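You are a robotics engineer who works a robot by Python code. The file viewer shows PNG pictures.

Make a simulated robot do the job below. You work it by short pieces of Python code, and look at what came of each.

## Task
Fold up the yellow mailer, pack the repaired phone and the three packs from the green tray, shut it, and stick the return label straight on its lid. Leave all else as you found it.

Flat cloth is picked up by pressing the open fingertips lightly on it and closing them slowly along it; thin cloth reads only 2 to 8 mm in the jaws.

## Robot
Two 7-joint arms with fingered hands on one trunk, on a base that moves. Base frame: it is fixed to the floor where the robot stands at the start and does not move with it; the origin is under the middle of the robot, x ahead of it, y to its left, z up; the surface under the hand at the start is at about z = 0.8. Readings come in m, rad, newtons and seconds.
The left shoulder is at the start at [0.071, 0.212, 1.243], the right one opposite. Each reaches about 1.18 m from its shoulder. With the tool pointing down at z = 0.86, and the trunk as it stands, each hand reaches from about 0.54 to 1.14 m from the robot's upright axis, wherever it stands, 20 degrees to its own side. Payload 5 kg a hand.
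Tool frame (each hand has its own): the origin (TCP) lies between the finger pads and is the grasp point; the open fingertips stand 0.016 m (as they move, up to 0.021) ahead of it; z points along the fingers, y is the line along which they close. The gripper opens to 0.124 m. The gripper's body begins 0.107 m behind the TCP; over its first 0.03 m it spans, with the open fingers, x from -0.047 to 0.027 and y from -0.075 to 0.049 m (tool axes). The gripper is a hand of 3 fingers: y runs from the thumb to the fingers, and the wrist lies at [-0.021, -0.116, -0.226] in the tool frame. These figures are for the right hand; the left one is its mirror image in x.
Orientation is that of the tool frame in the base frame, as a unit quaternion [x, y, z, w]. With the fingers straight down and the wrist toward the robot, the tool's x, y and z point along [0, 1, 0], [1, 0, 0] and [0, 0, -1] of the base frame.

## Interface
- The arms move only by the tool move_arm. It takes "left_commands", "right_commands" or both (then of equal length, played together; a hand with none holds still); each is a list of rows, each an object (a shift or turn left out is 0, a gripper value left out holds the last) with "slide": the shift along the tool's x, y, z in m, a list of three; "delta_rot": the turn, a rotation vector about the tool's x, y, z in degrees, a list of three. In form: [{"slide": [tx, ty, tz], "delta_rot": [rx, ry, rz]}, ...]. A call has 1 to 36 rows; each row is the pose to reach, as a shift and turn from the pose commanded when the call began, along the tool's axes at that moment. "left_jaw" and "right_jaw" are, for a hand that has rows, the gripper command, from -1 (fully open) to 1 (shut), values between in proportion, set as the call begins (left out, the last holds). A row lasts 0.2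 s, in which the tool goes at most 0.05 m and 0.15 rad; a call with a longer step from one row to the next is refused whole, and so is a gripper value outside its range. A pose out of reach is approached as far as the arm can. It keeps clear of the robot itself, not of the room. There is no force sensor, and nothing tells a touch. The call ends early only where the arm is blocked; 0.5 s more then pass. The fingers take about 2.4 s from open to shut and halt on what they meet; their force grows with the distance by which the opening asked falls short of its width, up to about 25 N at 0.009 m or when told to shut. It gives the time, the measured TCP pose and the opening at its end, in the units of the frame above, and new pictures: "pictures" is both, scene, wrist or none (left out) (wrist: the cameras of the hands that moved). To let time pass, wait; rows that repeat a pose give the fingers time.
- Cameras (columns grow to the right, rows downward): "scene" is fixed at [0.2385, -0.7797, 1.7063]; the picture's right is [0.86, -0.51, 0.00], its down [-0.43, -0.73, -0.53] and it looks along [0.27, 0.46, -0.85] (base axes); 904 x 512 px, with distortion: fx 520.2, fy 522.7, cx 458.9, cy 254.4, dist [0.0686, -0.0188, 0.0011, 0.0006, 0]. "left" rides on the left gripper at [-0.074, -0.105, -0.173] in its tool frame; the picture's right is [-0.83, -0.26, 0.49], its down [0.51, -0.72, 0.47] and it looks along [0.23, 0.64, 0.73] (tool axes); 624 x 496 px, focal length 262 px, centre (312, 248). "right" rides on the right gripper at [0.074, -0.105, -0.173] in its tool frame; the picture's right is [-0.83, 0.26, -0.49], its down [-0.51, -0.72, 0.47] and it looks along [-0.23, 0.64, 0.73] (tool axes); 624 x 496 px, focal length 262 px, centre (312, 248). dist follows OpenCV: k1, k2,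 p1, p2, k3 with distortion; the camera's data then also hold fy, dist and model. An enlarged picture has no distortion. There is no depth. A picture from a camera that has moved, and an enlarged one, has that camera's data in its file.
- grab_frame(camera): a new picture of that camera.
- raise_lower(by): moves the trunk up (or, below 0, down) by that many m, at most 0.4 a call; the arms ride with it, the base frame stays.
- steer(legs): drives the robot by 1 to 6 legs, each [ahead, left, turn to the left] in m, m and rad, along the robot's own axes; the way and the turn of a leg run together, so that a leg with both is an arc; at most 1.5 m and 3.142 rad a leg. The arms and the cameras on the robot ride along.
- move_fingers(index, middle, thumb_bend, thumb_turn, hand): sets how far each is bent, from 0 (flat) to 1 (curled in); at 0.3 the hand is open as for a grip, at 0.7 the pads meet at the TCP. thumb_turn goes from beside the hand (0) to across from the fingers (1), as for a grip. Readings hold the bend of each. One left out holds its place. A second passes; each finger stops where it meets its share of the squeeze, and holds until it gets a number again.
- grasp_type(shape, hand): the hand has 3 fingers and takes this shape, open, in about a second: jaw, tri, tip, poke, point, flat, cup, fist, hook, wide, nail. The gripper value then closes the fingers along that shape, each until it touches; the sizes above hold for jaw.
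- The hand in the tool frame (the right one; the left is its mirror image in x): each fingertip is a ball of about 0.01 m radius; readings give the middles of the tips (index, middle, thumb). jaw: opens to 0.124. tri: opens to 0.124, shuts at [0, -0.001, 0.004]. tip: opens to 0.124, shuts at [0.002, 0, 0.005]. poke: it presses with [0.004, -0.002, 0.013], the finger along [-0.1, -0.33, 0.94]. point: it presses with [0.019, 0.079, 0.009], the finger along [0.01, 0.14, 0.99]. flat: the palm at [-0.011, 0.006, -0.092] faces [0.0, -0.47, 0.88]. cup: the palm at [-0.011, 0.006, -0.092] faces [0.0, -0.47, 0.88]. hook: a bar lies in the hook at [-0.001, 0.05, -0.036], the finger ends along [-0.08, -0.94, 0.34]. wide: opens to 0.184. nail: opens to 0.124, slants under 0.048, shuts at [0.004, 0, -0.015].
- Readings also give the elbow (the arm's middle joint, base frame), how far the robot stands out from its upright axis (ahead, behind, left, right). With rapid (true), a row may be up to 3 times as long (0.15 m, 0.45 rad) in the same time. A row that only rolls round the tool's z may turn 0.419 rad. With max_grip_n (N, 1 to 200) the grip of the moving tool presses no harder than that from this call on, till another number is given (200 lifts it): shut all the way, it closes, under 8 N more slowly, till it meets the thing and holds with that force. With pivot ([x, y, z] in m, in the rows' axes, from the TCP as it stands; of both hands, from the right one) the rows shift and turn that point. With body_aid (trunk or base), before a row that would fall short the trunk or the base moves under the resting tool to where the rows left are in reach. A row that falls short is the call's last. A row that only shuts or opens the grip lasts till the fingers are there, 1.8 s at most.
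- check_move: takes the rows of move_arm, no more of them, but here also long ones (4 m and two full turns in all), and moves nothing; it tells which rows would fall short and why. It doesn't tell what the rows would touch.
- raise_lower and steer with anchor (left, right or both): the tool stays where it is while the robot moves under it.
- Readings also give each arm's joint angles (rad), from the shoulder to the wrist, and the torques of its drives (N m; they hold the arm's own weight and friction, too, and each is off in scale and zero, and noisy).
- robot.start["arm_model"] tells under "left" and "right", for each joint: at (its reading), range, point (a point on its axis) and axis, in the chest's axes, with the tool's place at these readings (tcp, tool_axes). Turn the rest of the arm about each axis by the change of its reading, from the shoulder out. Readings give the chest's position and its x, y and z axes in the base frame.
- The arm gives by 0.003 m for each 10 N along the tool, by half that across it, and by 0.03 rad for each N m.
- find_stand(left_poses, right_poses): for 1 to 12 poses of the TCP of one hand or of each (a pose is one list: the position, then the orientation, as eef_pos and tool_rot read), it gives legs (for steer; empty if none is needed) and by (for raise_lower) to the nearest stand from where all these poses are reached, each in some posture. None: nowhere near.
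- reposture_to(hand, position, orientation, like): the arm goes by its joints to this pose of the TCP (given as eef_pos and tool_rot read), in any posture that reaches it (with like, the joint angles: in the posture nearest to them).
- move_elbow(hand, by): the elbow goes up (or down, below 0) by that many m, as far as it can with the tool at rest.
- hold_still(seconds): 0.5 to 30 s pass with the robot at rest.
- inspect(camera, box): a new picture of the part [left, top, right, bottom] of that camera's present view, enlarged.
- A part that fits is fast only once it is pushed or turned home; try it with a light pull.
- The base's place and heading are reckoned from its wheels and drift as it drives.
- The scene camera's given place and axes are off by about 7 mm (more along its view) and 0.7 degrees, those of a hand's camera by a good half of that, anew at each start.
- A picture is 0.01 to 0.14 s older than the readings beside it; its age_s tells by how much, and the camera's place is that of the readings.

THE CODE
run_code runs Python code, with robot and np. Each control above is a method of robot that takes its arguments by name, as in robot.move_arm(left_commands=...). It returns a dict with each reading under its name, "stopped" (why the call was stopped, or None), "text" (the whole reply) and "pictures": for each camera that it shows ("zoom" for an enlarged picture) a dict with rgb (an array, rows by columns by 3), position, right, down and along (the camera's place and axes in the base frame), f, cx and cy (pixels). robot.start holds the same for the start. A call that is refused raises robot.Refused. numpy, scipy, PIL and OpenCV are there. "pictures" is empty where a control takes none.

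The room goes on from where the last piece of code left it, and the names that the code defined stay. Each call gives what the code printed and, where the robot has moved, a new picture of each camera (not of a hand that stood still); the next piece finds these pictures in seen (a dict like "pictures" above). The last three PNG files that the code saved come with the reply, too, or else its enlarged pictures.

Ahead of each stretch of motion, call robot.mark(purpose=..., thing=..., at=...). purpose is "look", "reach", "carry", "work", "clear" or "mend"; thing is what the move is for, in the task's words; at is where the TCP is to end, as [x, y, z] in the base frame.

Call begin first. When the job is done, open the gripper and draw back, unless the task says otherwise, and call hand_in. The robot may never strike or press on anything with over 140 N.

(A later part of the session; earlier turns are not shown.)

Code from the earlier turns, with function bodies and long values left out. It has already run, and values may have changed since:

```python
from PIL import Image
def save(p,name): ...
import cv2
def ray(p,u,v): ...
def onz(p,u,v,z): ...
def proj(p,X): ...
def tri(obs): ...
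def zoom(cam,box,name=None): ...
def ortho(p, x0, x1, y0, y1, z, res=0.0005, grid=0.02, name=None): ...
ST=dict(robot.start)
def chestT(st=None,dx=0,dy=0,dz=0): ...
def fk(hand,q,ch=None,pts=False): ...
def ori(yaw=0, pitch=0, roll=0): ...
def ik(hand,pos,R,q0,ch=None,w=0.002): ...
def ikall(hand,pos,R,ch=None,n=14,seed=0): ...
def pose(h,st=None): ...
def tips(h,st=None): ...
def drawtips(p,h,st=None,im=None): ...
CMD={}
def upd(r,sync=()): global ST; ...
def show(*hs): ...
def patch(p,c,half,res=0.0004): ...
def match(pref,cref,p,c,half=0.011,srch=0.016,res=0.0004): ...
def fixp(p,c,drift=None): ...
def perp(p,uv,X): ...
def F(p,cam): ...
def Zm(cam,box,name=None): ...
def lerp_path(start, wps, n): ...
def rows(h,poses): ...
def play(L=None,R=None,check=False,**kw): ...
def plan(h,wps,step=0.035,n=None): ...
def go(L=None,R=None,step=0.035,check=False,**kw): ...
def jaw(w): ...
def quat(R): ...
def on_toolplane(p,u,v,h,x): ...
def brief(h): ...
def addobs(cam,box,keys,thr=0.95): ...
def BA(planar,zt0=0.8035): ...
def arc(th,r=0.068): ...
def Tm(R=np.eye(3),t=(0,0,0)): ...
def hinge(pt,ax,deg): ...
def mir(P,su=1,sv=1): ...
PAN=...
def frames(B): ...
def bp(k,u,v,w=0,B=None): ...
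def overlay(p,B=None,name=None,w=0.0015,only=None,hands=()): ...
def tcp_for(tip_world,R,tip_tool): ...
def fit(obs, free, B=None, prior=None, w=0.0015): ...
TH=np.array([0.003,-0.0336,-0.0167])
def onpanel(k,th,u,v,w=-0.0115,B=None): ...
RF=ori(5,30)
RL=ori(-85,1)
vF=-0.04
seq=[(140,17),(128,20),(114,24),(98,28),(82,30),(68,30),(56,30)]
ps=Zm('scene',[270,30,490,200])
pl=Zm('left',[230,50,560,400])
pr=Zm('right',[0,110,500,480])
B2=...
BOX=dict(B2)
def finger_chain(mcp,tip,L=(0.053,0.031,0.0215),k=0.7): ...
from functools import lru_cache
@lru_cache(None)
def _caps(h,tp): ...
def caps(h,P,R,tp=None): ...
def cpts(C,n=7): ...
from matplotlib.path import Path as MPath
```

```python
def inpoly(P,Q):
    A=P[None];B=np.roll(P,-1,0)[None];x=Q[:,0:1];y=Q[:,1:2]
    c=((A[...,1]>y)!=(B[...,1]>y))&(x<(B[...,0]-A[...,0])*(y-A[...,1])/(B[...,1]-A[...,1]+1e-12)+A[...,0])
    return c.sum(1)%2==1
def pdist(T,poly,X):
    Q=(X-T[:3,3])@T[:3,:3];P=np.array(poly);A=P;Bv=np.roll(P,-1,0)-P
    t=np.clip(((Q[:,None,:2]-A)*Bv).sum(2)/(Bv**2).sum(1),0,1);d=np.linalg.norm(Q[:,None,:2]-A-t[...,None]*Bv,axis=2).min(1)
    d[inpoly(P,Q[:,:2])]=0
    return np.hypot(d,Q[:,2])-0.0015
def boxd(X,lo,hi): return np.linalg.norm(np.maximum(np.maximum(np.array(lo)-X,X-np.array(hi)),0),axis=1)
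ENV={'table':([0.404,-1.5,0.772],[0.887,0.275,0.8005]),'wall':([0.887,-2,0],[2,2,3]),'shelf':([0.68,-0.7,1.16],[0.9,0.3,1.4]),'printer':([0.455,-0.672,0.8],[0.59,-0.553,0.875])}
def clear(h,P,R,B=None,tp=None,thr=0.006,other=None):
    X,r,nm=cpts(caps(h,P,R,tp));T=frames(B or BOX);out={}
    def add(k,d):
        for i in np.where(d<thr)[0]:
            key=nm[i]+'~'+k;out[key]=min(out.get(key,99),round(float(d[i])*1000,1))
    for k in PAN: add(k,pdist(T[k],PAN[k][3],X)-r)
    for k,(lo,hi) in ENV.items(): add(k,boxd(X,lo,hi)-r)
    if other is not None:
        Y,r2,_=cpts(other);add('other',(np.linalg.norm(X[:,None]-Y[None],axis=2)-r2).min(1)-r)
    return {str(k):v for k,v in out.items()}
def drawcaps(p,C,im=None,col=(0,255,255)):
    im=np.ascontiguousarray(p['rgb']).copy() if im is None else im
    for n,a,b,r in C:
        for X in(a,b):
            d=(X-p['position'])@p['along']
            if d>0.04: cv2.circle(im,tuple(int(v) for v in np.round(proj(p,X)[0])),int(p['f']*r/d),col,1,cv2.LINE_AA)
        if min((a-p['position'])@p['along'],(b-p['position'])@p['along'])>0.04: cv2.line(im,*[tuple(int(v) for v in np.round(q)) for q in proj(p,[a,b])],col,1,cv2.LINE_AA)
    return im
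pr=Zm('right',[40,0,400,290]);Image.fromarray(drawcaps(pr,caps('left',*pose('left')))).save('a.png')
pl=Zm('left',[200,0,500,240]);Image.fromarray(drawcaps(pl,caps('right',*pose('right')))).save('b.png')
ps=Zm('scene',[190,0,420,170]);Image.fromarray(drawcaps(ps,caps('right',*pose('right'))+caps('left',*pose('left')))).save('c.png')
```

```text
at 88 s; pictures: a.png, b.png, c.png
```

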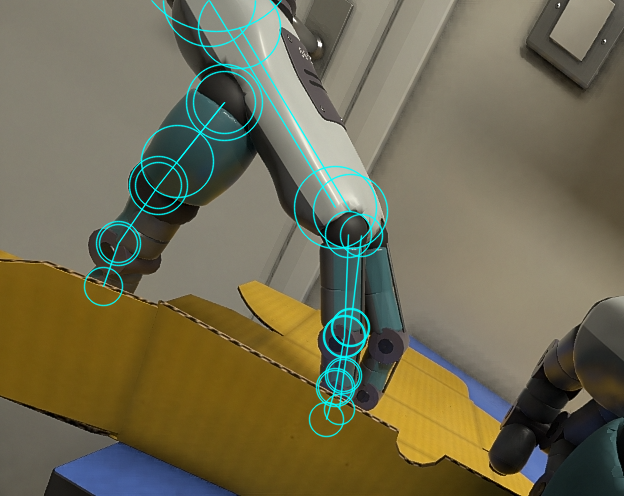

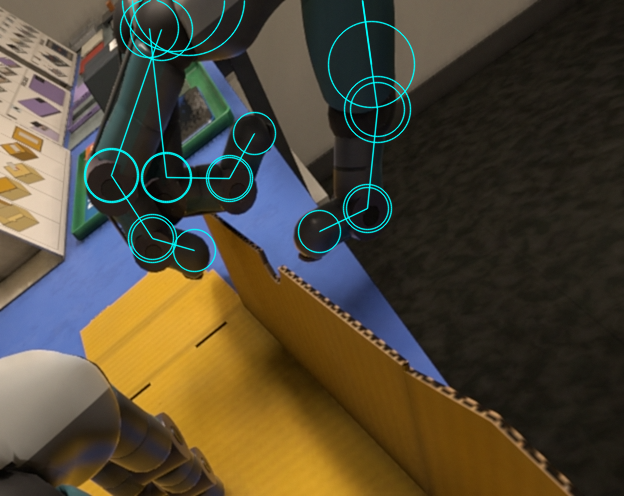

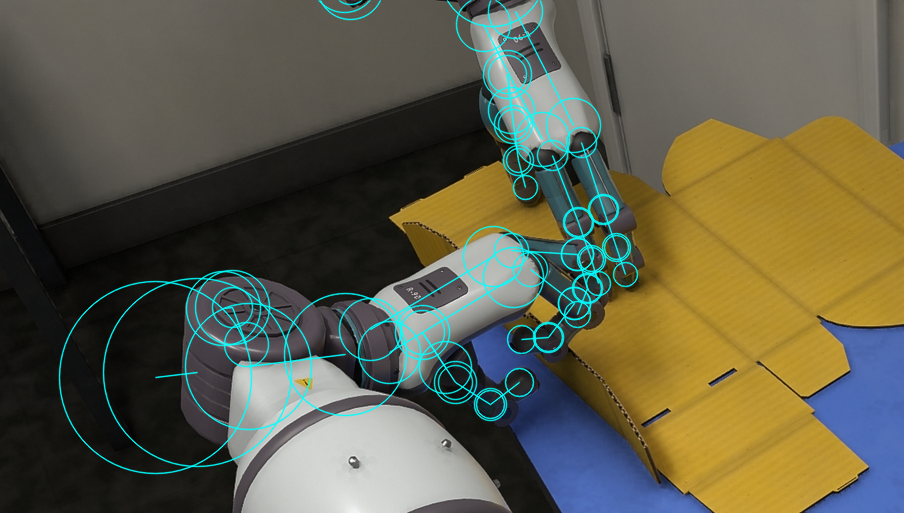

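```python
_old=_caps.__wrapped__
@lru_cache(None)
def _caps(h,tp):
    s=np.array([1 if h=='right' else -1,1,1])
    return [c if c[0]!='wrist2' else ('wrist2',np.array([-0.021,-0.116,-0.226])*s,np.array([-0.021,-0.125,-0.238])*s,0.06) for c in _old(h,tp)]
NAILOPEN=[[0,0.0701,0.003],[-0.0133,-0.0037,-0.0546],[0,-0.072,0.0022]]
Y=BOX['yaw']
for yw,rl,uu in((90,-20,0.008),(80,-20,0.005),(75,-22,0.003),(90,-25,0.012)):
    Rh=ori(Y+yw,0,rl);P=tcp_for(bp('base',uu,-0.025,0.0115),Rh,[0,0,0.0026])
    print(yw,rl,[clear('right',P,Rh,{**BOX,'B':b},NAILOPEN,thr=0.012) for b in(105,112)])
    q,e=ik('right',P,Rh,ST['right_joint angles']);print(q.round(2),e,fk('right',q,pts=True)[2][3])
```

```text
90 -20 [{'idx3~base': -0.7, 'th3~base': -0.4, 'wrist~lid': 5.2, 'wrist~tuck': 3.0, 'wrist2~tuck': 9.7, 'th3~oR': 3.6, 'wrist~dR': 7.7, 'idx3~table': 2.3, 'th3~table': 2.6}, {'idx3~base': -0.7, 'th3~base': -0.4, 'palm~lid': -7.6, 'wrist~lid': -13.6, 'palm~tuck': -7.3, 'wrist~tuck': -20.6, 'wrist2~tuck': -4.6, 'th3~oR': 3.6, 'palm~dR': -2.8, 'wrist~dR': -9.0, 'idx3~table': 2.3, 'th3~table': 2.6}]
[ 1.48  0.38 -1.3   1.7   1.16 -0.95 -0.7 ] 8.861181277378633e-05 [ 0.3132 -0.3599  1.0095]
80 -20 [{'idx3~base': -0.7, 'th3~base': -0.4, 'th3~oR': 4.3, 'idx3~table': 2.3, 'th3~table': 2.6}, {'idx3~base': -0.7, 'th3~base': -0.4, 'mid1~lid': 8.6, 'palm~lid': 0.1, 'wrist~lid': 0.7, 'palm~tuck': 4.4, 'wrist~tuck': -8.6, 'wrist2~tuck': -1.5, 'th3~oR': 4.3, 'palm~dR': 11.2, 'wrist~dR': 4.8, 'idx3~table': 2.3, 'th3~table': 2.6}]
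[ 1.66  0.41 -1.56  1.76  1.04 -0.79 -0.29] 9.066906833620563e-05 [ 0.343  -0.3715  1.0789]
75 -22 [{'idx3~base': -0.7, 'th3~base': -0.4, 'th3~oR': 5.3, 'idx3~table': 2.3, 'th3~table': 2.6}, {'idx3~base': -0.7, 'th3~base': -0.4, 'mid1~lid': 10.4, 'palm~lid': 2.9, 'wrist~tuck': 4.7, 'wrist2~tuck': 7.8, 'th3~oR': 5.3, 'idx3~table': 2.3, 'th3~table': 2.6}]
[ 2.36  0.07 -2.46  1.8   0.19 -0.27  1.34] 5.4560024241438554e-05 [ 0.3847 -0.2232  1.3707]
90 -25 [{'idx3~base': -0.7, 'th3~base': -0.4, 'th3~oR': 3.5, 'idx3~table': 2.3, 'th3~table': 2.6}, {'idx3~base': -0.7, 'th3~base': -0.4, 'palm~lid': 2.2, 'wrist~lid': -4.7, 'palm~tuck': 2.3, 'wrist~tuck': -9.8, 'wrist2~tuck': 2.0, 'th3~oR': 3.5, 'palm~dR': 5.5, 'wrist~dR': -1.1, 'idx3~table': 2.3, 'th3~table': 2.6}]
[ 1.6   0.42 -1.49  1.74  1.12 -0.78 -0.59] 0.00010383622300463016 [ 0.3321 -0.3763  1.0575]
at 88 s; pictures: none, as the robot has not moved
```

```python
def checkpath(L=None,R=None,B=None,tpL=None,tpR=None,thr=0.005):
    n=max(len(x) for x in(L,R) if x is not None)
    for i in range(n):
        l=L[min(i,len(L)-1)] if L is not None else CMD['left'];r=R[min(i,len(R)-1)] if R is not None else CMD['right']
        b=B[i] if isinstance(B,list) else B
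        o={}
        if L is not None or isinstance(B,list): o['L']=clear('left',*l,b,tpL,thr,caps('right',*r,tpR))
        if R is not None or isinstance(B,list): o['R']=clear('right',*r,b,tpR,thr,caps('left',*l,tpL))
        if any(o.values()): print(i,{k:v for k,v in o.items() if v})
Rh=ori(Y+82,0,-23);Ph=tcp_for(bp('base',0.008,-0.025,0.0115),Rh,[0,0,0.0026])
Rrod=ori(Y-90,28)
Lw=[([0.528,0.303,0.845],RL),(bp('base',0.09,0.22,0.075),ori(-82,14)),(bp('base',0.15,0.33,0.04),Rrod)]
Rw=[(CMD['right'][0]+[-0.005,-0.01,0.055],ori(14,25)),(bp('base',-0.05,-0.07,0.115),ori(Y+45,10,-12)),(Ph+[-0.015,-0.005,0.07],ori(Y+75,0,-21)),(Ph+[0,0,0.008],Rh)]
n=20;Lp=plan('left',Lw,n=13);Rp=plan('right',Rw,n=n)
checkpath(Lp,Rp,tpR=NAILOPEN)
play(Lp,Rp,check=True);
```

```text
0 {'L': {'mid3~base': 3.8, 'th3~rL': 4.8}}
every row is in reach
left fingertips at the last pose, as now bent (base frame): [[0.602, 0.478, 0.873], [0.626, 0.482, 0.872], [0.586, 0.605, 0.807]]
right fingertips at the last pose, as now bent (base frame): [[0.518, 0.199, 0.837], [0.518, 0.163, 0.881], [0.521, 0.134, 0.837]]
at 90 s; pictures: scene
```

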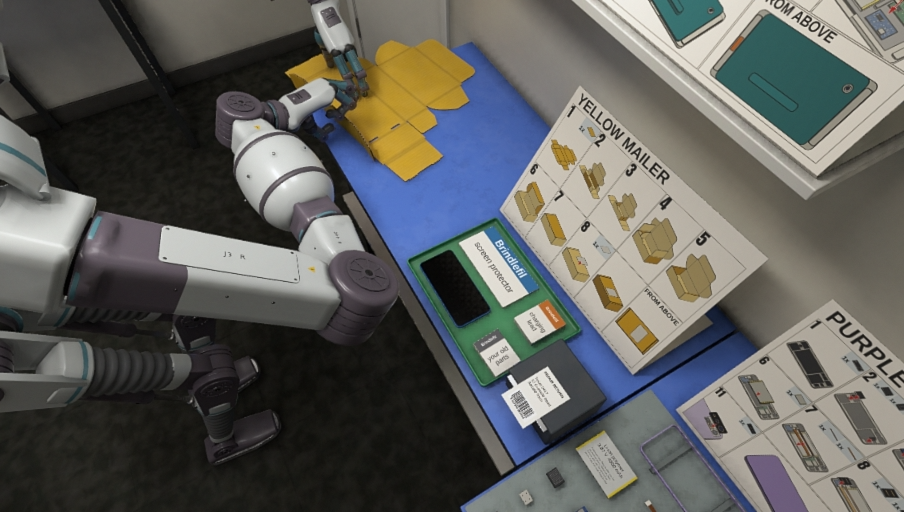

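```python
robot.mark(purpose='reach',thing='yellow mailer base and lid',at=Ph.tolist())
r=play(Lp,Rp,right_jaw=-1);brief('left');brief('right')
r=go(R=[(Ph-[0,0,0.006],Rh)],step=0.006);brief('right')
r=upd(robot.grasp_type(shape='flat',hand='left'));show('left')
ps=Zm('scene',[250,0,490,200]);overlay(ps,name='b.png',hands=['left','right']);
```

```text
l pos [0.597  0.5415 0.8434] err [-1.  -2.8  1.4] rerr [ 0.1 -0.1  0.3] tips [[-9.4, 70.6, 4.1], [15.4, 71.4, 5.2], [0.2, -72.5, 1.8]] tq [38.43, 12.04, 14.4, 3.22, 2.41, -0.15, 0.02] chest z 1.251
r pos [0.5282 0.1678 0.8226] err [ 0.2 -0.3 -1.3] rerr [ 0.  -0.1 -0.1] tips [[1.3, 68.7, 4.3], [-12.7, -5.0, -57.5], [0.2, -73.4, 2.0]] tq [42.99, -0.35, 19.54, 3.4, -0.22, 1.12, 0.42] chest z 1.251
r pos [0.5273 0.1683 0.8139] err [-0.7  0.2  4. ] rerr [ 0.1 -0.1 -0.1] tips [[0.2, 68.5, 3.8], [-12.7, -5.0, -57.5], [0.3, -73.5, 2.1]] tq [39.63, 2.05, 15.12, 1.79, -0.51, 0.18, 0.08] chest z 1.252
left pos [0.5972 0.5417 0.8444] err mm [-0.8 -2.6  2.4] rot err [ 0.2 -0.1  0.3] gap 0.1189 bend [0.03, 0.02, 0.32, 0.07]
   tips [[0.6005, 0.4515, 0.9198], [0.6329, 0.4425, 0.9234], [0.548, 0.4985, 0.925]] 
   tool tips [[-0.0149, 0.1139, -0.0252], [0.015, 0.1292, -0.0211], [-0.0567, 0.0662, -0.0564]] 
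   q [1.491, 1.002, -1.169, 0.756, 2.552, -1.534, -1.838] tq [39.01, 11.5, 11.93, 1.62, 2.62, -0.29, -0.18] elbow [0.1766, 0.5952, 1.1028]
at 97 s; pictures: scene, right, left, b.png
```

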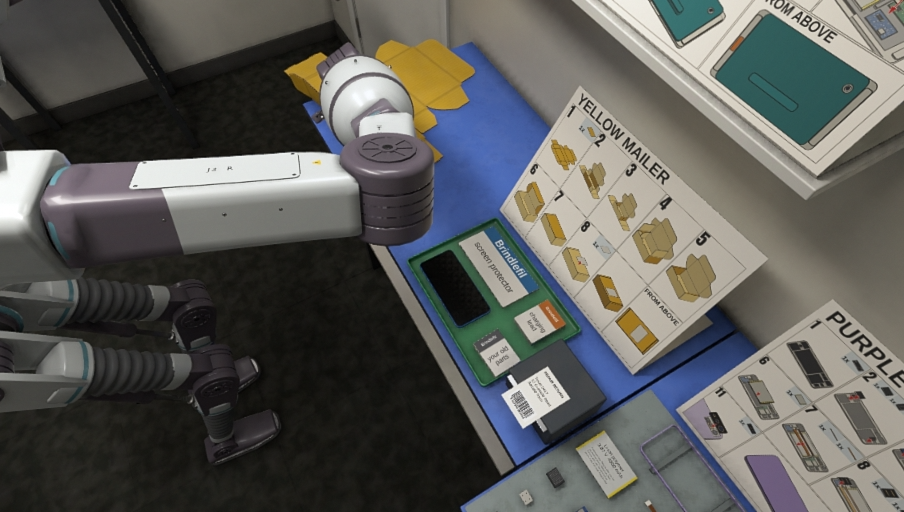

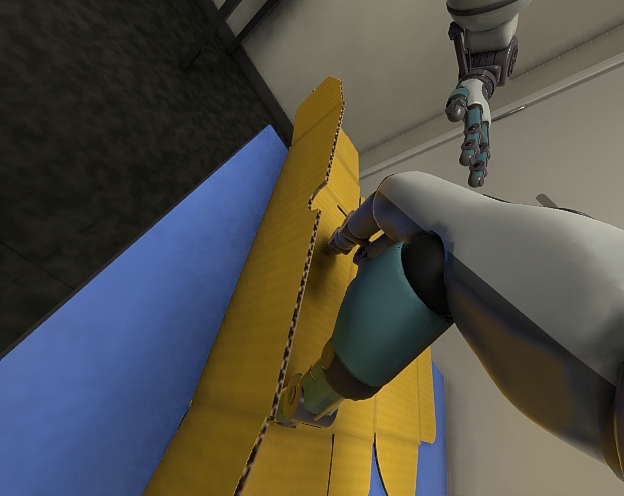

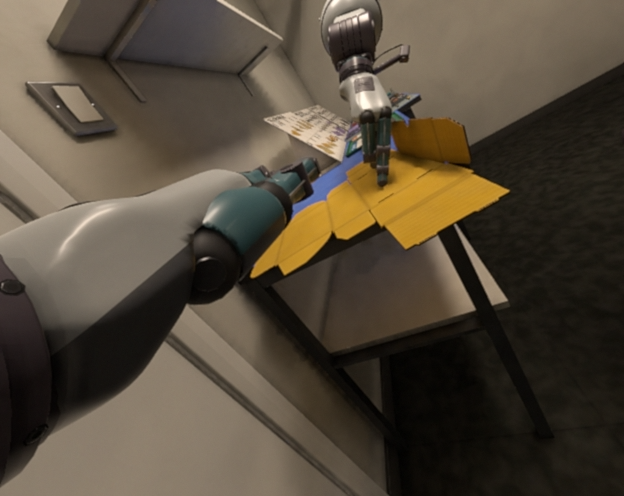

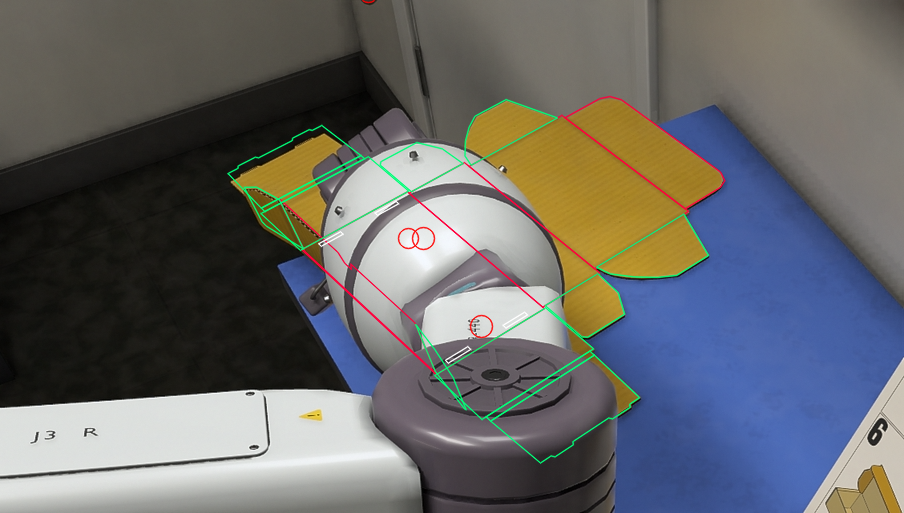

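```python
pl=Zm('left',[320,80,520,260]);overlay(pl,name='a.png');pr=Zm('right',[130,60,400,496]);overlay(pr,name='b.png');save(pl,'c.png')
```

```text
at 99 s; pictures: a.png, b.png, c.png
```

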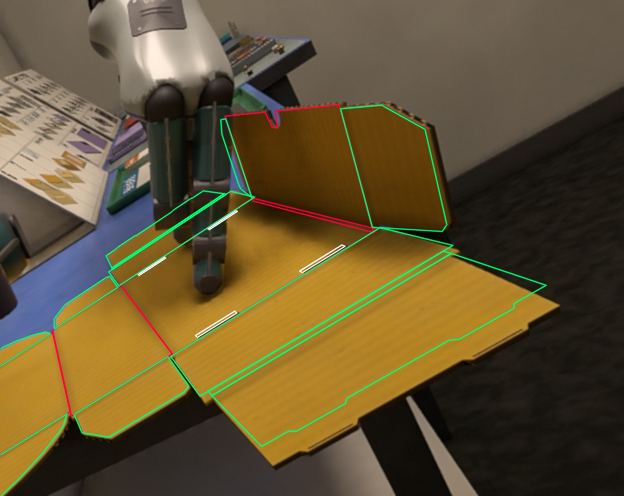

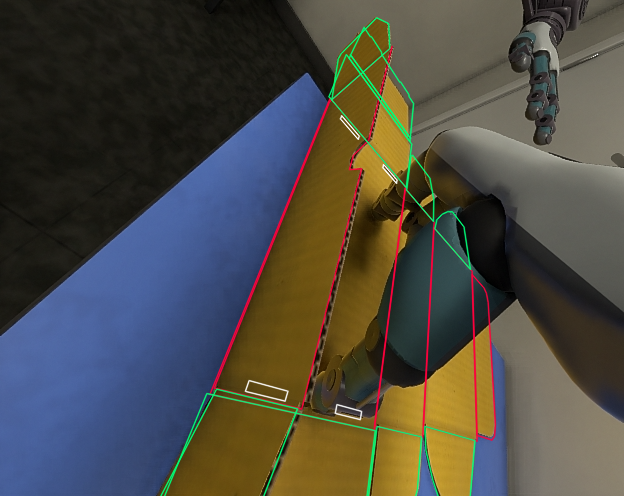

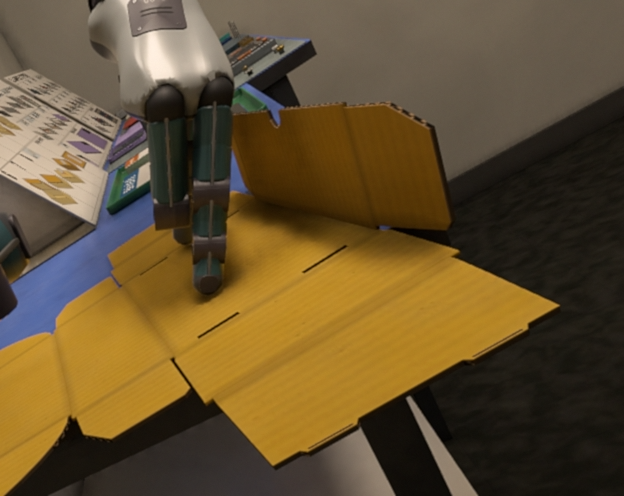

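```python
robot.mark(purpose='reach',thing='yellow mailer back wall',at=bp('base',0.16,0.2,-0.08).tolist())
r=upd(robot.move_fingers(thumb_bend=1.0,thumb_turn=0.7,hand='left'));show('left')
BOX['oL']=-6
pr=Zm('right',[410,0,560,200]);Image.fromarray(drawcaps(pr,caps('left',*pose('left')))).save('a.png')
```

```text
left pos [0.5982 0.5418 0.8427] err mm [ 0.2 -2.5  0.7] rot err [ 0.1 -0.2  0.2] gap 0.0674 bend [0.0, 0.0, 1.0, 0.12]
   tips [[0.6006, 0.4508, 0.9243], [0.6336, 0.442, 0.9258], [0.5495, 0.5142, 0.9185]] 
   tool tips [[-0.0157, 0.1174, -0.0302], [0.0148, 0.1316, -0.0243], [-0.053, 0.0508, -0.059]] 
   q [1.492, 0.998, -1.169, 0.749, 2.55, -1.538, -1.84] tq [39.12, 12.71, 14.17, 3.84, 2.43, -0.3, -0.02] elbow [0.1781, 0.598, 1.1063]
at 102 s; pictures: scene, left, a.png
```

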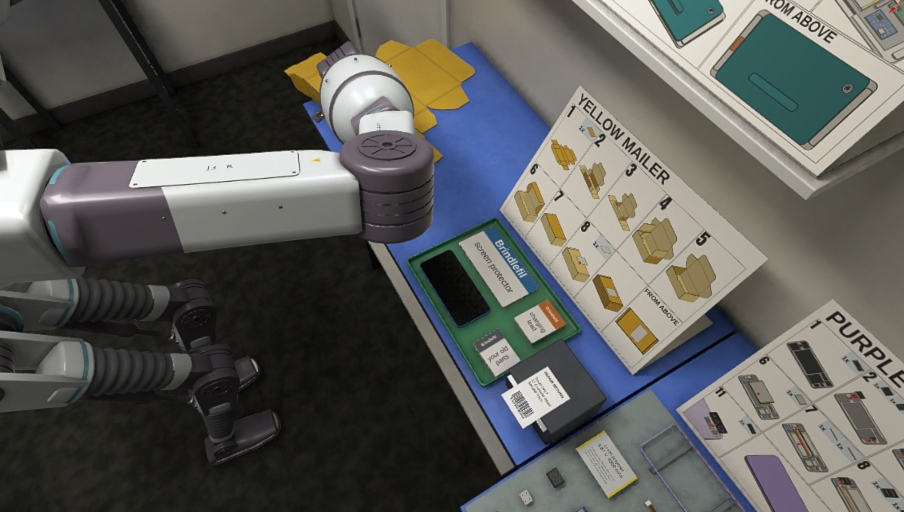

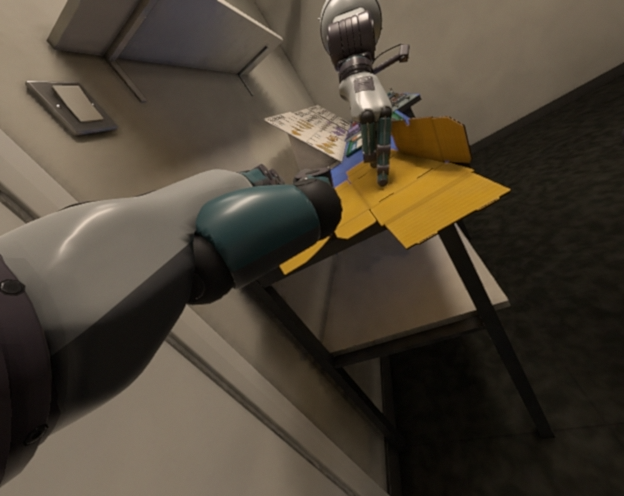

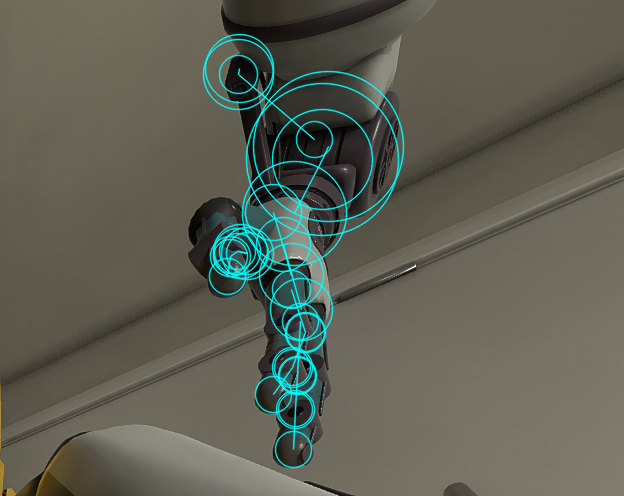

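```python
r=robot.grab_frame(camera='left');print({k:v for k,v in r.items() if k not in('pictures','text')} );print(r['text'])
pl=Zm('left',[170,130,370,310],'a.png');pr=Zm('right',[420,50,530,200],'b.png')
```

```text
{'stopped': None, 'taken': ''}
taken
at 104 s; pictures: a.png, b.png
```

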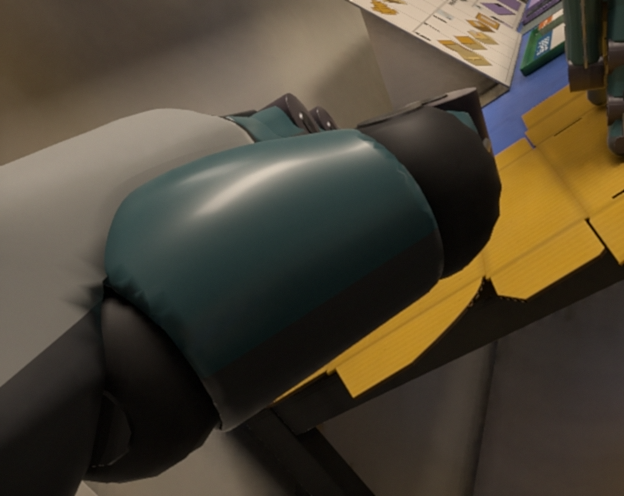

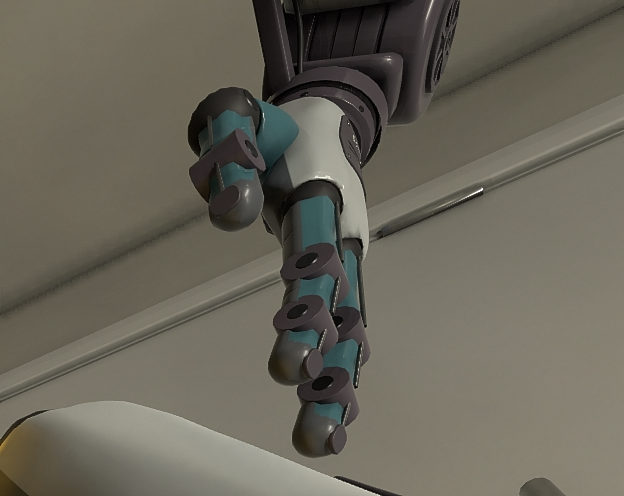

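```python
IDX=np.array(ST['left_fingertips'][0])
def rod(th,u,v,yaw,pitch,roll=0,w=-0.0115,tip=None):
    R=ori(BOX['yaw']+yaw,pitch,roll);return (tcp_for(onpanel('B',th,u,v,w),R,IDX if tip is None else tip),R)
ap=[rod(0,0.172,0.20,-80,35,w=-0.018),rod(0,0.172,0.086,-80,36,w=-0.018)]
Lp=plan('left',ap,step=0.025)
checkpath(Lp)
ths=[3,9,17,26,36,46,56,66,76,86,96,104]
L1=[rod(t,0.172,0.086-0.008*min(t/30,1),-80-10*min(t/70,1),36-8*min(t/90,1)) for t in ths]
checkpath(L1,B=[{**BOX,'B':t} for t in ths],thr=0.008)
play(Lp+L1,check=True);
q=ST['left_joint angles']
for p,R in (Lp+L1)[::3]:
    q,e=ik('left',p,R,q);print(q.round(2),round(e,4))
```

```text
7 {'L': {'mid3~dL': 3.1}}
8 {'L': {'idx2~dL': 1.7, 'idx3~dL': 1.5, 'mid2~dL': 4.1, 'mid3~dL': 1.9}}
9 {'L': {'idx2~dL': -6.0, 'idx3~dL': -3.1, 'mid2~dL': -0.1, 'mid3~dL': 1.5}}
10 {'L': {'mid3~lid': 2.5, 'idx1~dL': -8.7, 'idx2~dL': -9.3, 'idx3~dL': -3.0, 'mid1~dL': -1.2, 'mid2~dL': -0.7, 'mid3~dL': 1.6}}
11 {'L': {'idx2~lid': -1.2, 'idx3~lid': -0.5, 'mid2~lid': 4.8, 'mid3~lid': 2.0, 'idx1~dL': -10.7, 'idx2~dL': -10.2, 'idx3~dL': -3.0, 'mid1~dL': -1.5, 'mid2~dL': -0.5, 'mid3~dL': 1.6}}
0 {'L': {'idx2~lid': -5.7, 'idx3~lid': -6.5, 'mid2~lid': 0.5, 'mid3~lid': -3.1, 'idx1~dL': -10.6, 'idx2~dL': -13.0, 'idx3~dL': -9.6, 'mid1~dL': -7.3, 'mid2~dL': -6.1, 'mid3~dL': -3.5}, 'R': {'idx3~base': -4.9, 'th3~base': -4.9, 'th3~oR': 2.1, 'idx3~table': -1.9, 'th3~table': -1.9}}
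1 {'L': {'idx2~lid': -7.4, 'idx3~lid': -7.7, 'mid2~lid': 1.0, 'mid3~lid': 0.0, 'th3~eBL': 6.6, 'idx1~dL': -9.9, 'idx2~dL': -12.7, 'idx3~dL': -9.9, 'mid1~dL': -5.7, 'mid2~dL': -4.0, 'mid3~dL': -0.8}, 'R': {'idx3~base': -4.9, 'th3~base': -4.9, 'th3~oR': 2.1, 'idx3~table': -1.9, 'th3~table': -1.9}}
2 {'L': {'idx2~lid': -9.4, 'idx3~lid': -8.3, 'mid2~lid': 3.0, 'mid3~lid': 3.6, 'th2~eBL': 6.1, 'th3~eBL': -0.6, 'idx1~dL': -10.0, 'idx2~dL': -12.5, 'idx3~dL': -9.9, 'mid1~dL': -3.0, 'mid2~dL': -0.9, 'mid3~dL': 3.1}, 'R': {'idx3~base': -4.9, 'th3~base': -4.9, 'th3~oR': 2.1, 'idx3~table': -1.9, 'th3~table': -1.9}}
3 {'L': {'idx2~lid': -10.7, 'idx3~lid': -9.5, 'mid2~lid': 6.5, 'mid3~lid': 7.7, 'th2~eBL': 4.4, 'th3~eBL': -6.5, 'idx1~dL': -10.1, 'idx2~dL': -12.9, 'idx3~dL': -9.5, 'mid1~dL': -0.3, 'mid2~dL': 3.0, 'mid3~dL': 7.5}, 'R': {'idx3~base': -4.9, 'th3~base': -4.9, 'th3~oR': 2.1, 'idx3~table': -1.9, 'th3~table': -1.9}}
4 {'L': {'idx2~lid': -9.9, 'idx3~lid': -8.7, 'th3~eBL': -2.9, 'idx1~dL': -11.7, 'idx2~dL': -12.8, 'idx3~dL': -8.6, 'mid1~dL': 4.1, 'mid2~dL': 7.6}, 'R': {'idx3~base': -4.9, 'th3~base': -4.9, 'th3~oR': 2.1, 'idx3~table': -1.9, 'th3~table': -1.9}}
5 {'L': {'idx2~lid': -8.6, 'idx3~lid': -7.4, 'th3~eBL': 5.2, 'idx1~dL': -13.3, 'idx2~dL': -12.7, 'idx3~dL': -7.3}, 'R': {'idx3~base': -4.9, 'th3~base': -4.9, 'th3~oR': 2.1, 'idx3~table': -1.9, 'th3~table': -1.9}}
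6 {'L': {'idx2~lid': -6.9, 'idx3~lid': -5.7, 'idx1~dL': -11.5, 'idx2~dL': -11.0, 'idx3~dL': -5.7}, 'R': {'idx3~base': -4.9, 'th3~base': -4.9, 'th3~oR': 2.1, 'idx3~table': -1.9, 'th3~table': -1.9}}
7 {'L': {'idx2~lid': -4.9, 'idx3~lid': -3.7, 'idx1~dL': -7.6, 'idx2~dL': -7.1, 'idx3~dL': -3.6}, 'R': {'idx3~base': -4.9, 'th3~base': -4.9, 'th3~oR': 2.1, 'idx3~table': -1.9, 'th3~table': -1.9}}
8 {'L': {'idx2~lid': -2.9, 'idx3~lid': -1.7, 'idx1~dL': -3.8, 'idx2~dL': -3.3, 'idx3~dL': -1.6}, 'R': {'idx3~base': -4.9, 'th3~base': -4.9, 'th3~oR': 2.1, 'idx3~table': -1.9, 'th3~table': -1.9}}
9 {'L': {'idx2~lid': -1.0, 'idx3~lid': -0.3, 'idx1~dL': -0.2, 'idx2~dL': -0.8, 'idx3~dL': 0.4}, 'R': {'idx3~base': -4.9, 'th3~base': -4.9, 'th3~oR': 2.1, 'idx3~table': -1.9, 'th3~table': -1.9}}
10 {'L': {'idx2~lid': 1.1, 'idx3~lid': -0.3, 'idx1~dL': 3.6, 'idx2~dL': 1.2, 'idx3~dL': 2.4}, 'R': {'idx3~base': -4.9, 'th3~base': -4.9, 'th3~oR': 2.1, 'idx3~table': -1.9, 'th3~table': -1.9}}
11 {'L': {'idx2~lid': 2.7, 'idx3~lid': -0.3, 'idx1~dL': 6.6, 'idx2~dL': 2.8, 'idx3~dL': 3.9}, 'R': {'idx3~base': -4.9, 'th3~base': -4.9, 'th3~oR': 2.1, 'idx3~table': -1.9, 'th3~table': -1.9}}
every row is in reach
left fingertips at the last pose, as now bent (base frame): [[0.546, 0.275, 0.913], [0.579, 0.267, 0.913], [0.496, 0.34, 0.908]]
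[ 1.48  0.97 -1.16  0.7   2.56 -1.54 -1.86] 0.0
[ 1.41  0.87 -1.13  0.57  2.61 -1.5  -1.94] 0.0
[ 1.4   0.65 -1.11  0.17  2.64 -1.58 -2.08] 0.001
[ 1.3   0.76 -1.09  0.61  2.68 -1.31 -1.97] 0.0
[ 1.3   0.78 -1.09  0.73  2.67 -1.22 -1.93] 0.0
[ 1.35  0.85 -1.12  0.85  2.63 -1.22 -1.84] 0.0
[ 1.39  0.95 -1.15  1.05  2.58 -1.2  -1.75] 0.0
[ 1.38  1.08 -1.17  1.28  2.55 -1.13 -1.68] 0.0
at 106 s; pictures: scene
```

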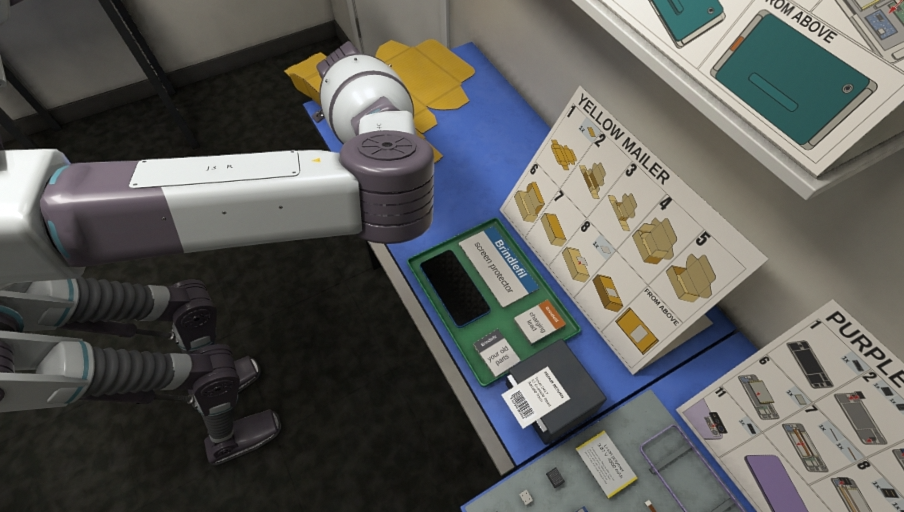

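```python
uR=0.182
ap=[rod(0,uR,0.192,-73,35,w=-0.019),rod(0,uR,0.086,-78,37,w=-0.019)]
Lp=plan('left',ap,step=0.025)
ths=[3,9,17,26,36,46,55]
L1=[rod(t,uR,0.086-0.006*min(t/30,1),-78-12*min(t/55,1),37-9*min(t/90,1)) for t in ths]
for i,(p,R) in enumerate(Lp+L1):
    c={k:v for k,v in clear('left',p,R,{**BOX,'B':([0]*len(Lp)+ths)[i]}).items() if not(k[:3] in('idx','mid') and k[-2:] in('dL','id'))}
    if c: print(i,c)
r=play(Lp);brief('left')
robot.mark(purpose='work',thing='yellow mailer back wall',at=L1[-1][0].tolist())
r=play(L1,[(Ph-[0,0,0.0085],Rh)]);brief('left');brief('right')
BOX['B']=55
pr=Zm('right',[130,0,624,496]);overlay(pr,name='b.png',hands=['left']);ps=Zm('scene',[250,0,490,200]);overlay(ps,name='a.png',hands=['left']);
```

```text
13 {'th3~eBL': 4.1}
14 {'th3~eBL': 2.2}
l pos [0.6635 0.3884 0.6893] err [1.5 1.4 1.1] rerr [0.2 0.1 0.4] tips [[-15.7, 117.4, -30.2], [14.8, 131.6, -24.3], [-47.5, 48.6, -56.0]] tq [41.04, 14.35, 10.05, 8.99, 2.65, -0.53, 0.16] chest z 1.2529
l pos [0.6353 0.3837 0.8073] err [-1.1  0.7  0.3] rerr [0.4 0.  0. ] tips [[-14.2, 117.9, -28.4], [14.8, 131.6, -24.3], [-52.8, 51.3, -58.3]] tq [42.17, 14.06, 15.15, 7.47, 2.98, -0.12, -0.25] chest z 1.2528
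r pos [0.5277 0.1681 0.8143] err [-0.3 -0.   6.9] rerr [-0.7 -0.3 -0. ] tips [[0.4, 73.1, 1.5], [-12.7, -5.0, -57.5], [0.8, -70.7, 0.8]] tq [34.66, -1.82, 12.11, 2.66, 0.3, 0.13, 0.58] chest z 1.2528
at 113 s; pictures: scene, left, b.png, a.png
```

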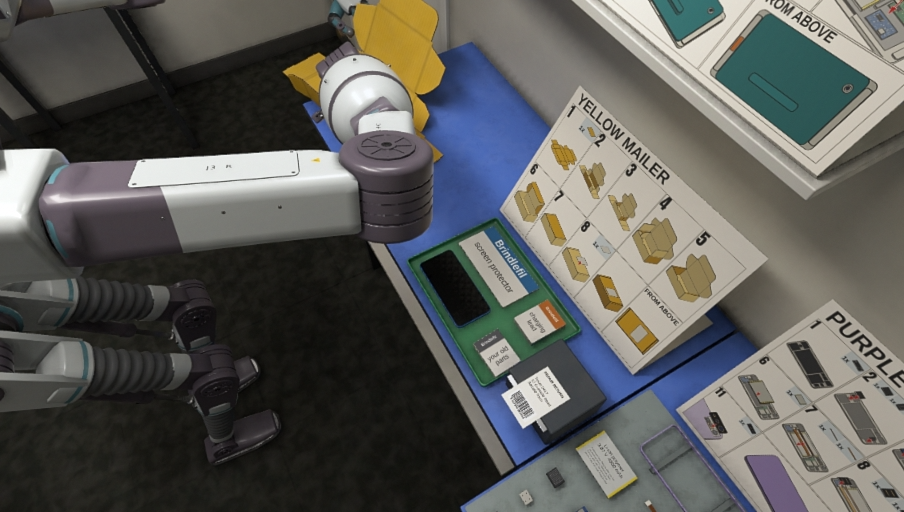

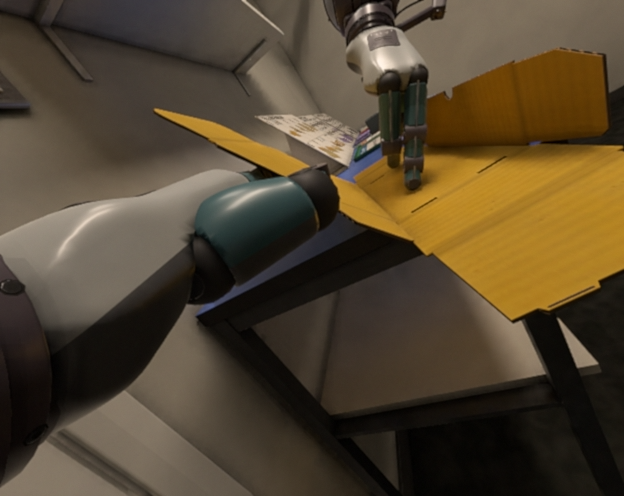

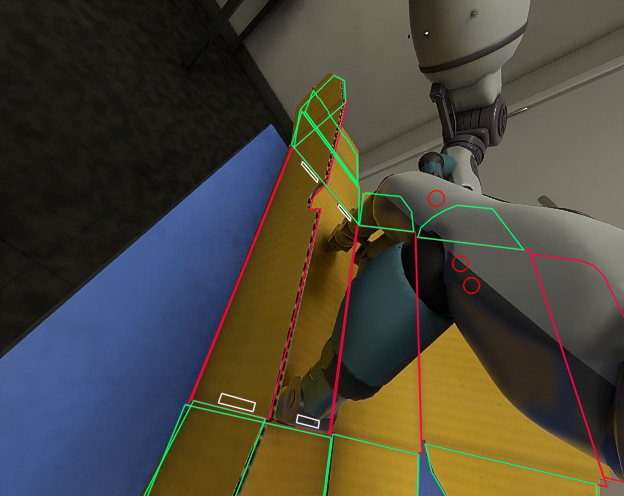

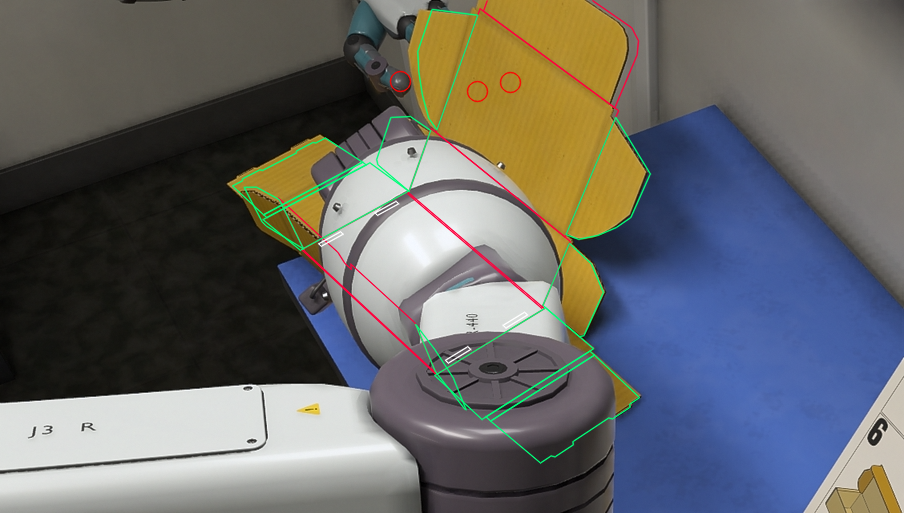

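```python
seq=[(61,0.170),(67,0.155),(73,0.140),(80,0.128),(88,0.121),(96,0.12),(103,0.12),(109,0.12)]
L2=[rod(t,u,0.080,-90,30-6*(t-55)/55) for t,u in seq]
for (t,u),(p,R) in zip(seq,L2):
    b={**BOX,'B':t,'lid':3}
    print(t,{k:v for k,v in clear('left',p,R,b,other=caps('right',*pose('right'))).items()},{k:v for k,v in clear('right',*pose('right'),b,thr=0.012).items() if 'base' not in k and 'table' not in k and 'oR' not in k})
```

```text
61 {'idx2~lid': -0.8, 'idx3~lid': 0.4, 'idx1~dL': -3.8, 'idx2~dL': -3.3, 'idx3~dL': 0.4} {}
67 {'idx2~lid': -0.8, 'idx3~lid': 0.4, 'idx1~dL': -3.0, 'idx2~dL': -2.5, 'idx3~dL': 0.4} {}
73 {'idx3~B': 4.7, 'idx2~lid': -0.6, 'idx3~lid': 0.6, 'idx1~dL': -2.0, 'idx2~dL': -1.5, 'idx3~dL': 0.6} {}
80 {'idx2~B': 1.8, 'idx3~B': 1.2, 'idx2~lid': -0.2, 'idx3~lid': 1.0, 'idx2~eBL': 4.2, 'idx3~eBL': 5.8, 'idx1~dL': -0.4, 'idx2~dL': -0.2, 'idx3~dL': 1.0} {}
88 {'idx2~B': 0.8, 'idx3~B': 1.2, 'idx2~lid': 0.8, 'idx3~lid': 1.8, 'idx2~eBL': 2.0, 'idx3~eBL': 4.2, 'idx1~dL': 2.8, 'idx2~dL': 0.9, 'idx3~dL': 2.1} {}
96 {'idx2~B': 2.1, 'idx3~B': 1.0, 'idx2~lid': 2.1, 'idx3~lid': 3.0, 'idx2~eBL': 3.2, 'idx3~eBL': 5.2, 'idx1~dL': 5.6, 'idx2~dL': 2.4, 'idx3~dL': 3.6} {}
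103 {'idx2~B': 3.2, 'idx3~B': 0.8, 'idx2~lid': 3.2, 'idx3~lid': 3.8, 'idx2~eBL': 4.5, 'idx2~dL': 3.6, 'idx3~dL': 4.8} {}
109 {'idx2~B': 4.2, 'idx3~B': 0.6, 'idx2~lid': 4.2, 'idx3~lid': 4.2, 'idx2~eBL': 5.6, 'idx2~dL': 4.7, 'idx3~dL': 5.8} {'palm~lid': 8.7, 'wrist~lid': 7.3, 'wrist~tuck': 0.3, 'wrist2~tuck': 3.9, 'wrist~dR': 10.8}
at 113 s; pictures: none, as the robot has not moved
```

```python
seq[-1]=(108,0.12)
L2=[rod(t,u,0.080,-90,30-6*(t-55)/55) for t,u in seq]
robot.mark(purpose='work',thing='yellow mailer back wall',at=L2[-1][0].tolist())
r=play(L2);brief('left');brief('right')
BOX['B']=108
pl=Zm('left',[200,0,624,400]);overlay(pl,name='c.png');ps=Zm('scene',[250,0,490,200]);overlay(ps,name='a.png',hands=['left']);
```

```text
l pos [0.5507 0.3744 0.7856] err [ 0.3 -1.8  0.1] rerr [-0.2  0.3  0.6] tips [[-13.8, 118.5, -31.0], [14.8, 131.6, -24.3], [-57.6, 50.6, -58.0]] tq [32.61, 18.41, 14.64, 6.58, 1.92, -0.68, -0.08] chest z 1.2531
r pos [0.5272 0.1683 0.8141] err [-0.8  0.2  6.7] rerr [-0.8 -0.3  0.2] tips [[-0.9, 73.4, 2.1], [-12.7, -5.0, -57.5], [0.8, -70.7, 0.8]] tq [36.42, 0.69, 13.14, 2.28, 0.04, 0.23, 0.47] chest z 1.2531
at 116 s; pictures: scene, left, c.png, a.png
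```

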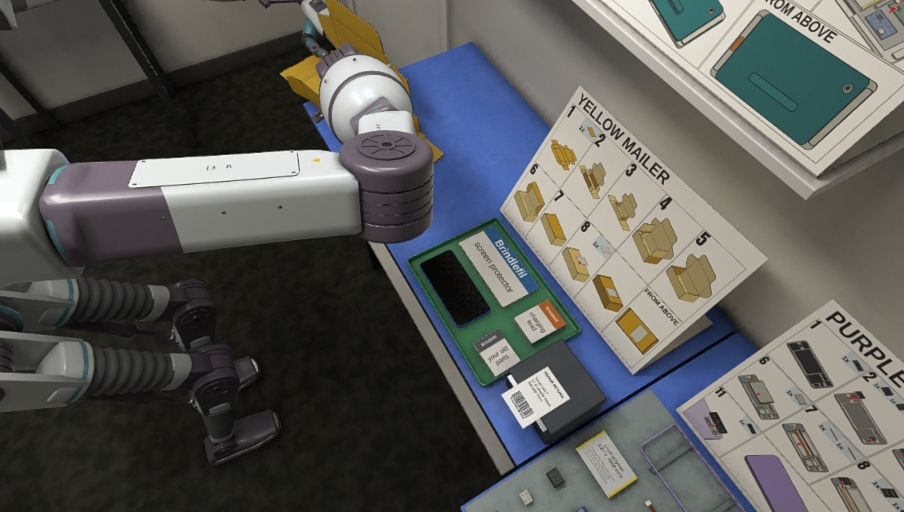

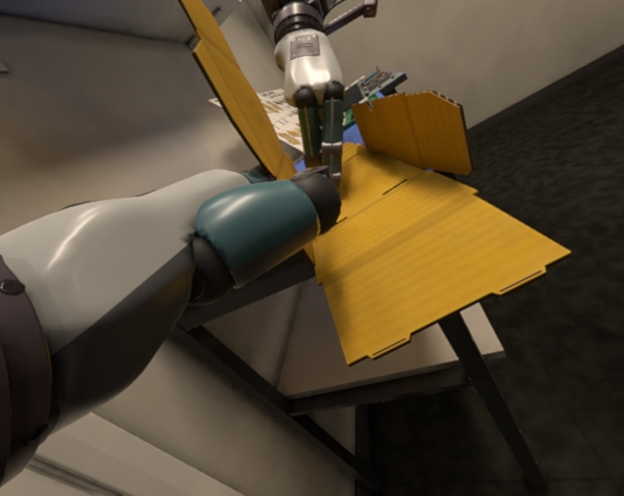

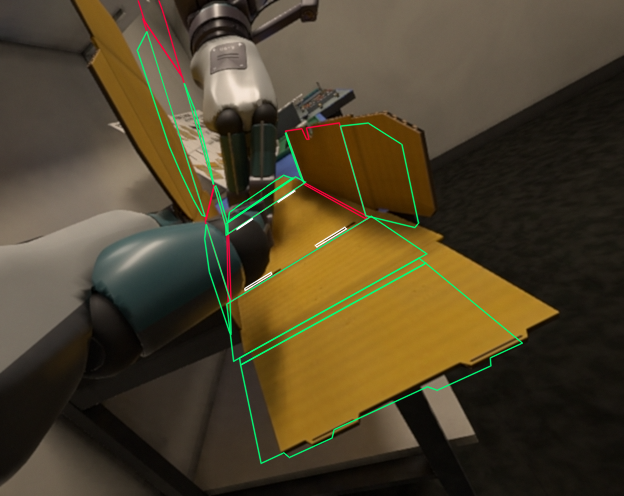

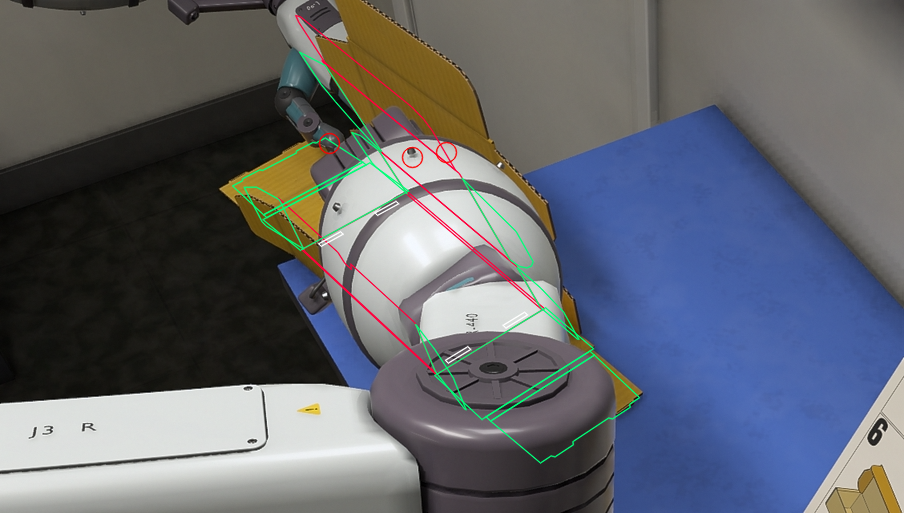

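```python
B2=fit([(pl,'iL',-0.0555,0.2485,559,312),(pl,'iL',0.0555,0.2485,277,454),(pl,'base',-0.0325,0.1012,336,236),(pl,'oL',-0.063,0.1765,443,234),(ps,'iR',0.0555,-0.2485,643,393),(ps,'iL',-0.0555,0.2485,219,189),(ps,'lid',0.2485,-0.0975,491,139,0),(pl,'dL',0.2215,0.156,90,64,0),(ps,'dL',0.2215,0.156,317,37,0),(pl,'lid',0.2485,0.0975,97,48,0),(ps,'dR',0.2215,-0.156,548,204,0)],['x','y','yaw','B','oL','dL'],{**BOX,'lid':2})
overlay(pl,B2,name='c.png');overlay(ps,B2,name='a.png');
Tb=frames(B2)['B'];print([(np.linalg.inv(Tb)@np.r_[t,1])[:3] for t in tips('left')])
```

```text
{'x': 0.5129, 'y': 0.1909, 'yaw': 13.6979, 'B': 95.7166, 'oL': -3.936, 'dL': 1.2727} res mm [1.7 2.7 4.2 2.5 1.3 1.5 3.4 0.2 2.8 6.7 1.1]
[array([ 0.1217,  0.0746, -0.0086]), array([ 0.118 ,  0.059 , -0.0365]), array([0.1228, 0.1488, 0.0332])]
at 116 s; pictures: c.png, a.png
```

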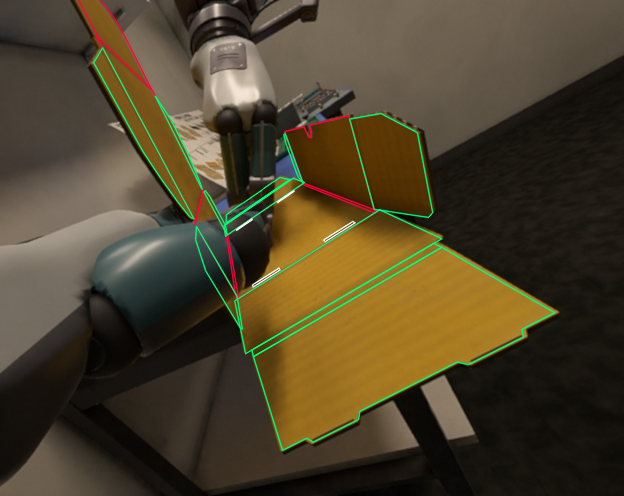

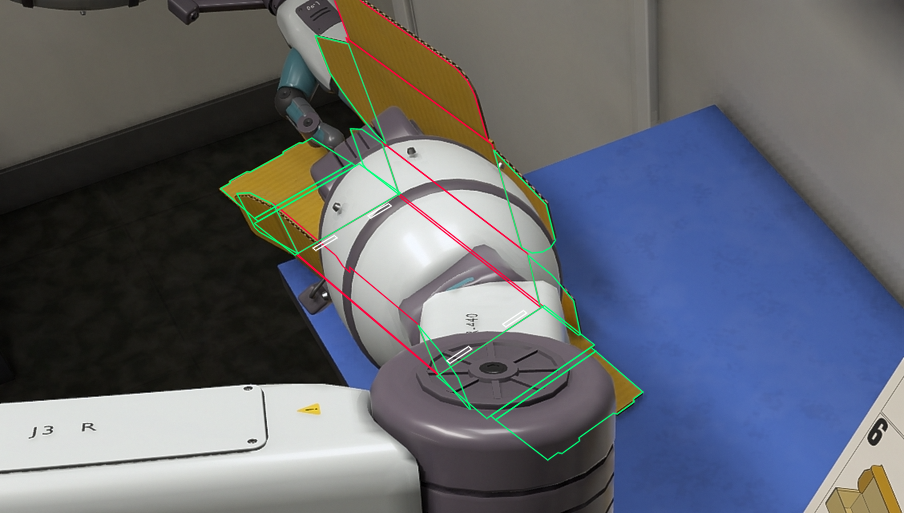

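```python
BOX=dict(B2);Y=BOX['yaw']
seq=[(88,0.124),(76,0.14),(64,0.158),(52,0.173),(41,0.182),(32,0.182)]
L3=[rod(t,u,0.080,-90+8*max(0,(60-t)/28),28+6*max(0,(70-t)/38)) for t,u in seq]
robot.mark(purpose='clear',thing='yellow mailer back wall',at=L3[-1][0].tolist())
r=play(L3);brief('left')
BOX['B']=38
JAW08=[[0.009,0.0485,0.005],[-0.016,0.0485,0.005],[0,-0.0485,0.004]]
Rk=ori(Y,0,0);Pk=tcp_for(bp('base',0,-0.205,0.0115),Rk,[0,0,0.0045])
Rw=[(Ph+[-0.003,0,0.035],Rh),(bp('base',0.0,-0.11,0.095),ori(Y+50,0,-10)),(Pk+[0,0,0.045],ori(Y+8,0,0)),(Pk+[0,0,0.008],Rk)]
Rp=plan('right',Rw,n=18)
checkpath(None,Rp,tpR=NAILOPEN)
play(None,Rp,check=True)
pl=Zm('left',[100,0,624,400]);overlay(pl,name='c.png');ps=Zm('scene',[250,0,490,200]);overlay(ps,name='a.png',hands=['left']);
```

```text
l pos [0.6447 0.3883 0.7654] err [ 0.9 -1.1 -0. ] rerr [ 0.  -0.  -0.1] tips [[-15.9, 117.9, -29.6], [14.8, 131.6, -24.3], [-55.1, 51.0, -59.0]] tq [37.51, 16.53, 13.46, 8.39, 2.61, 0.15, 0.09] chest z 1.253
every row is in reach
right fingertips at the last pose, as now bent (base frame): [[0.633, 0.009, 0.824], [0.561, -0.022, 0.883], [0.493, -0.025, 0.825]]
at 119 s; pictures: scene, left, c.png, a.png
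```

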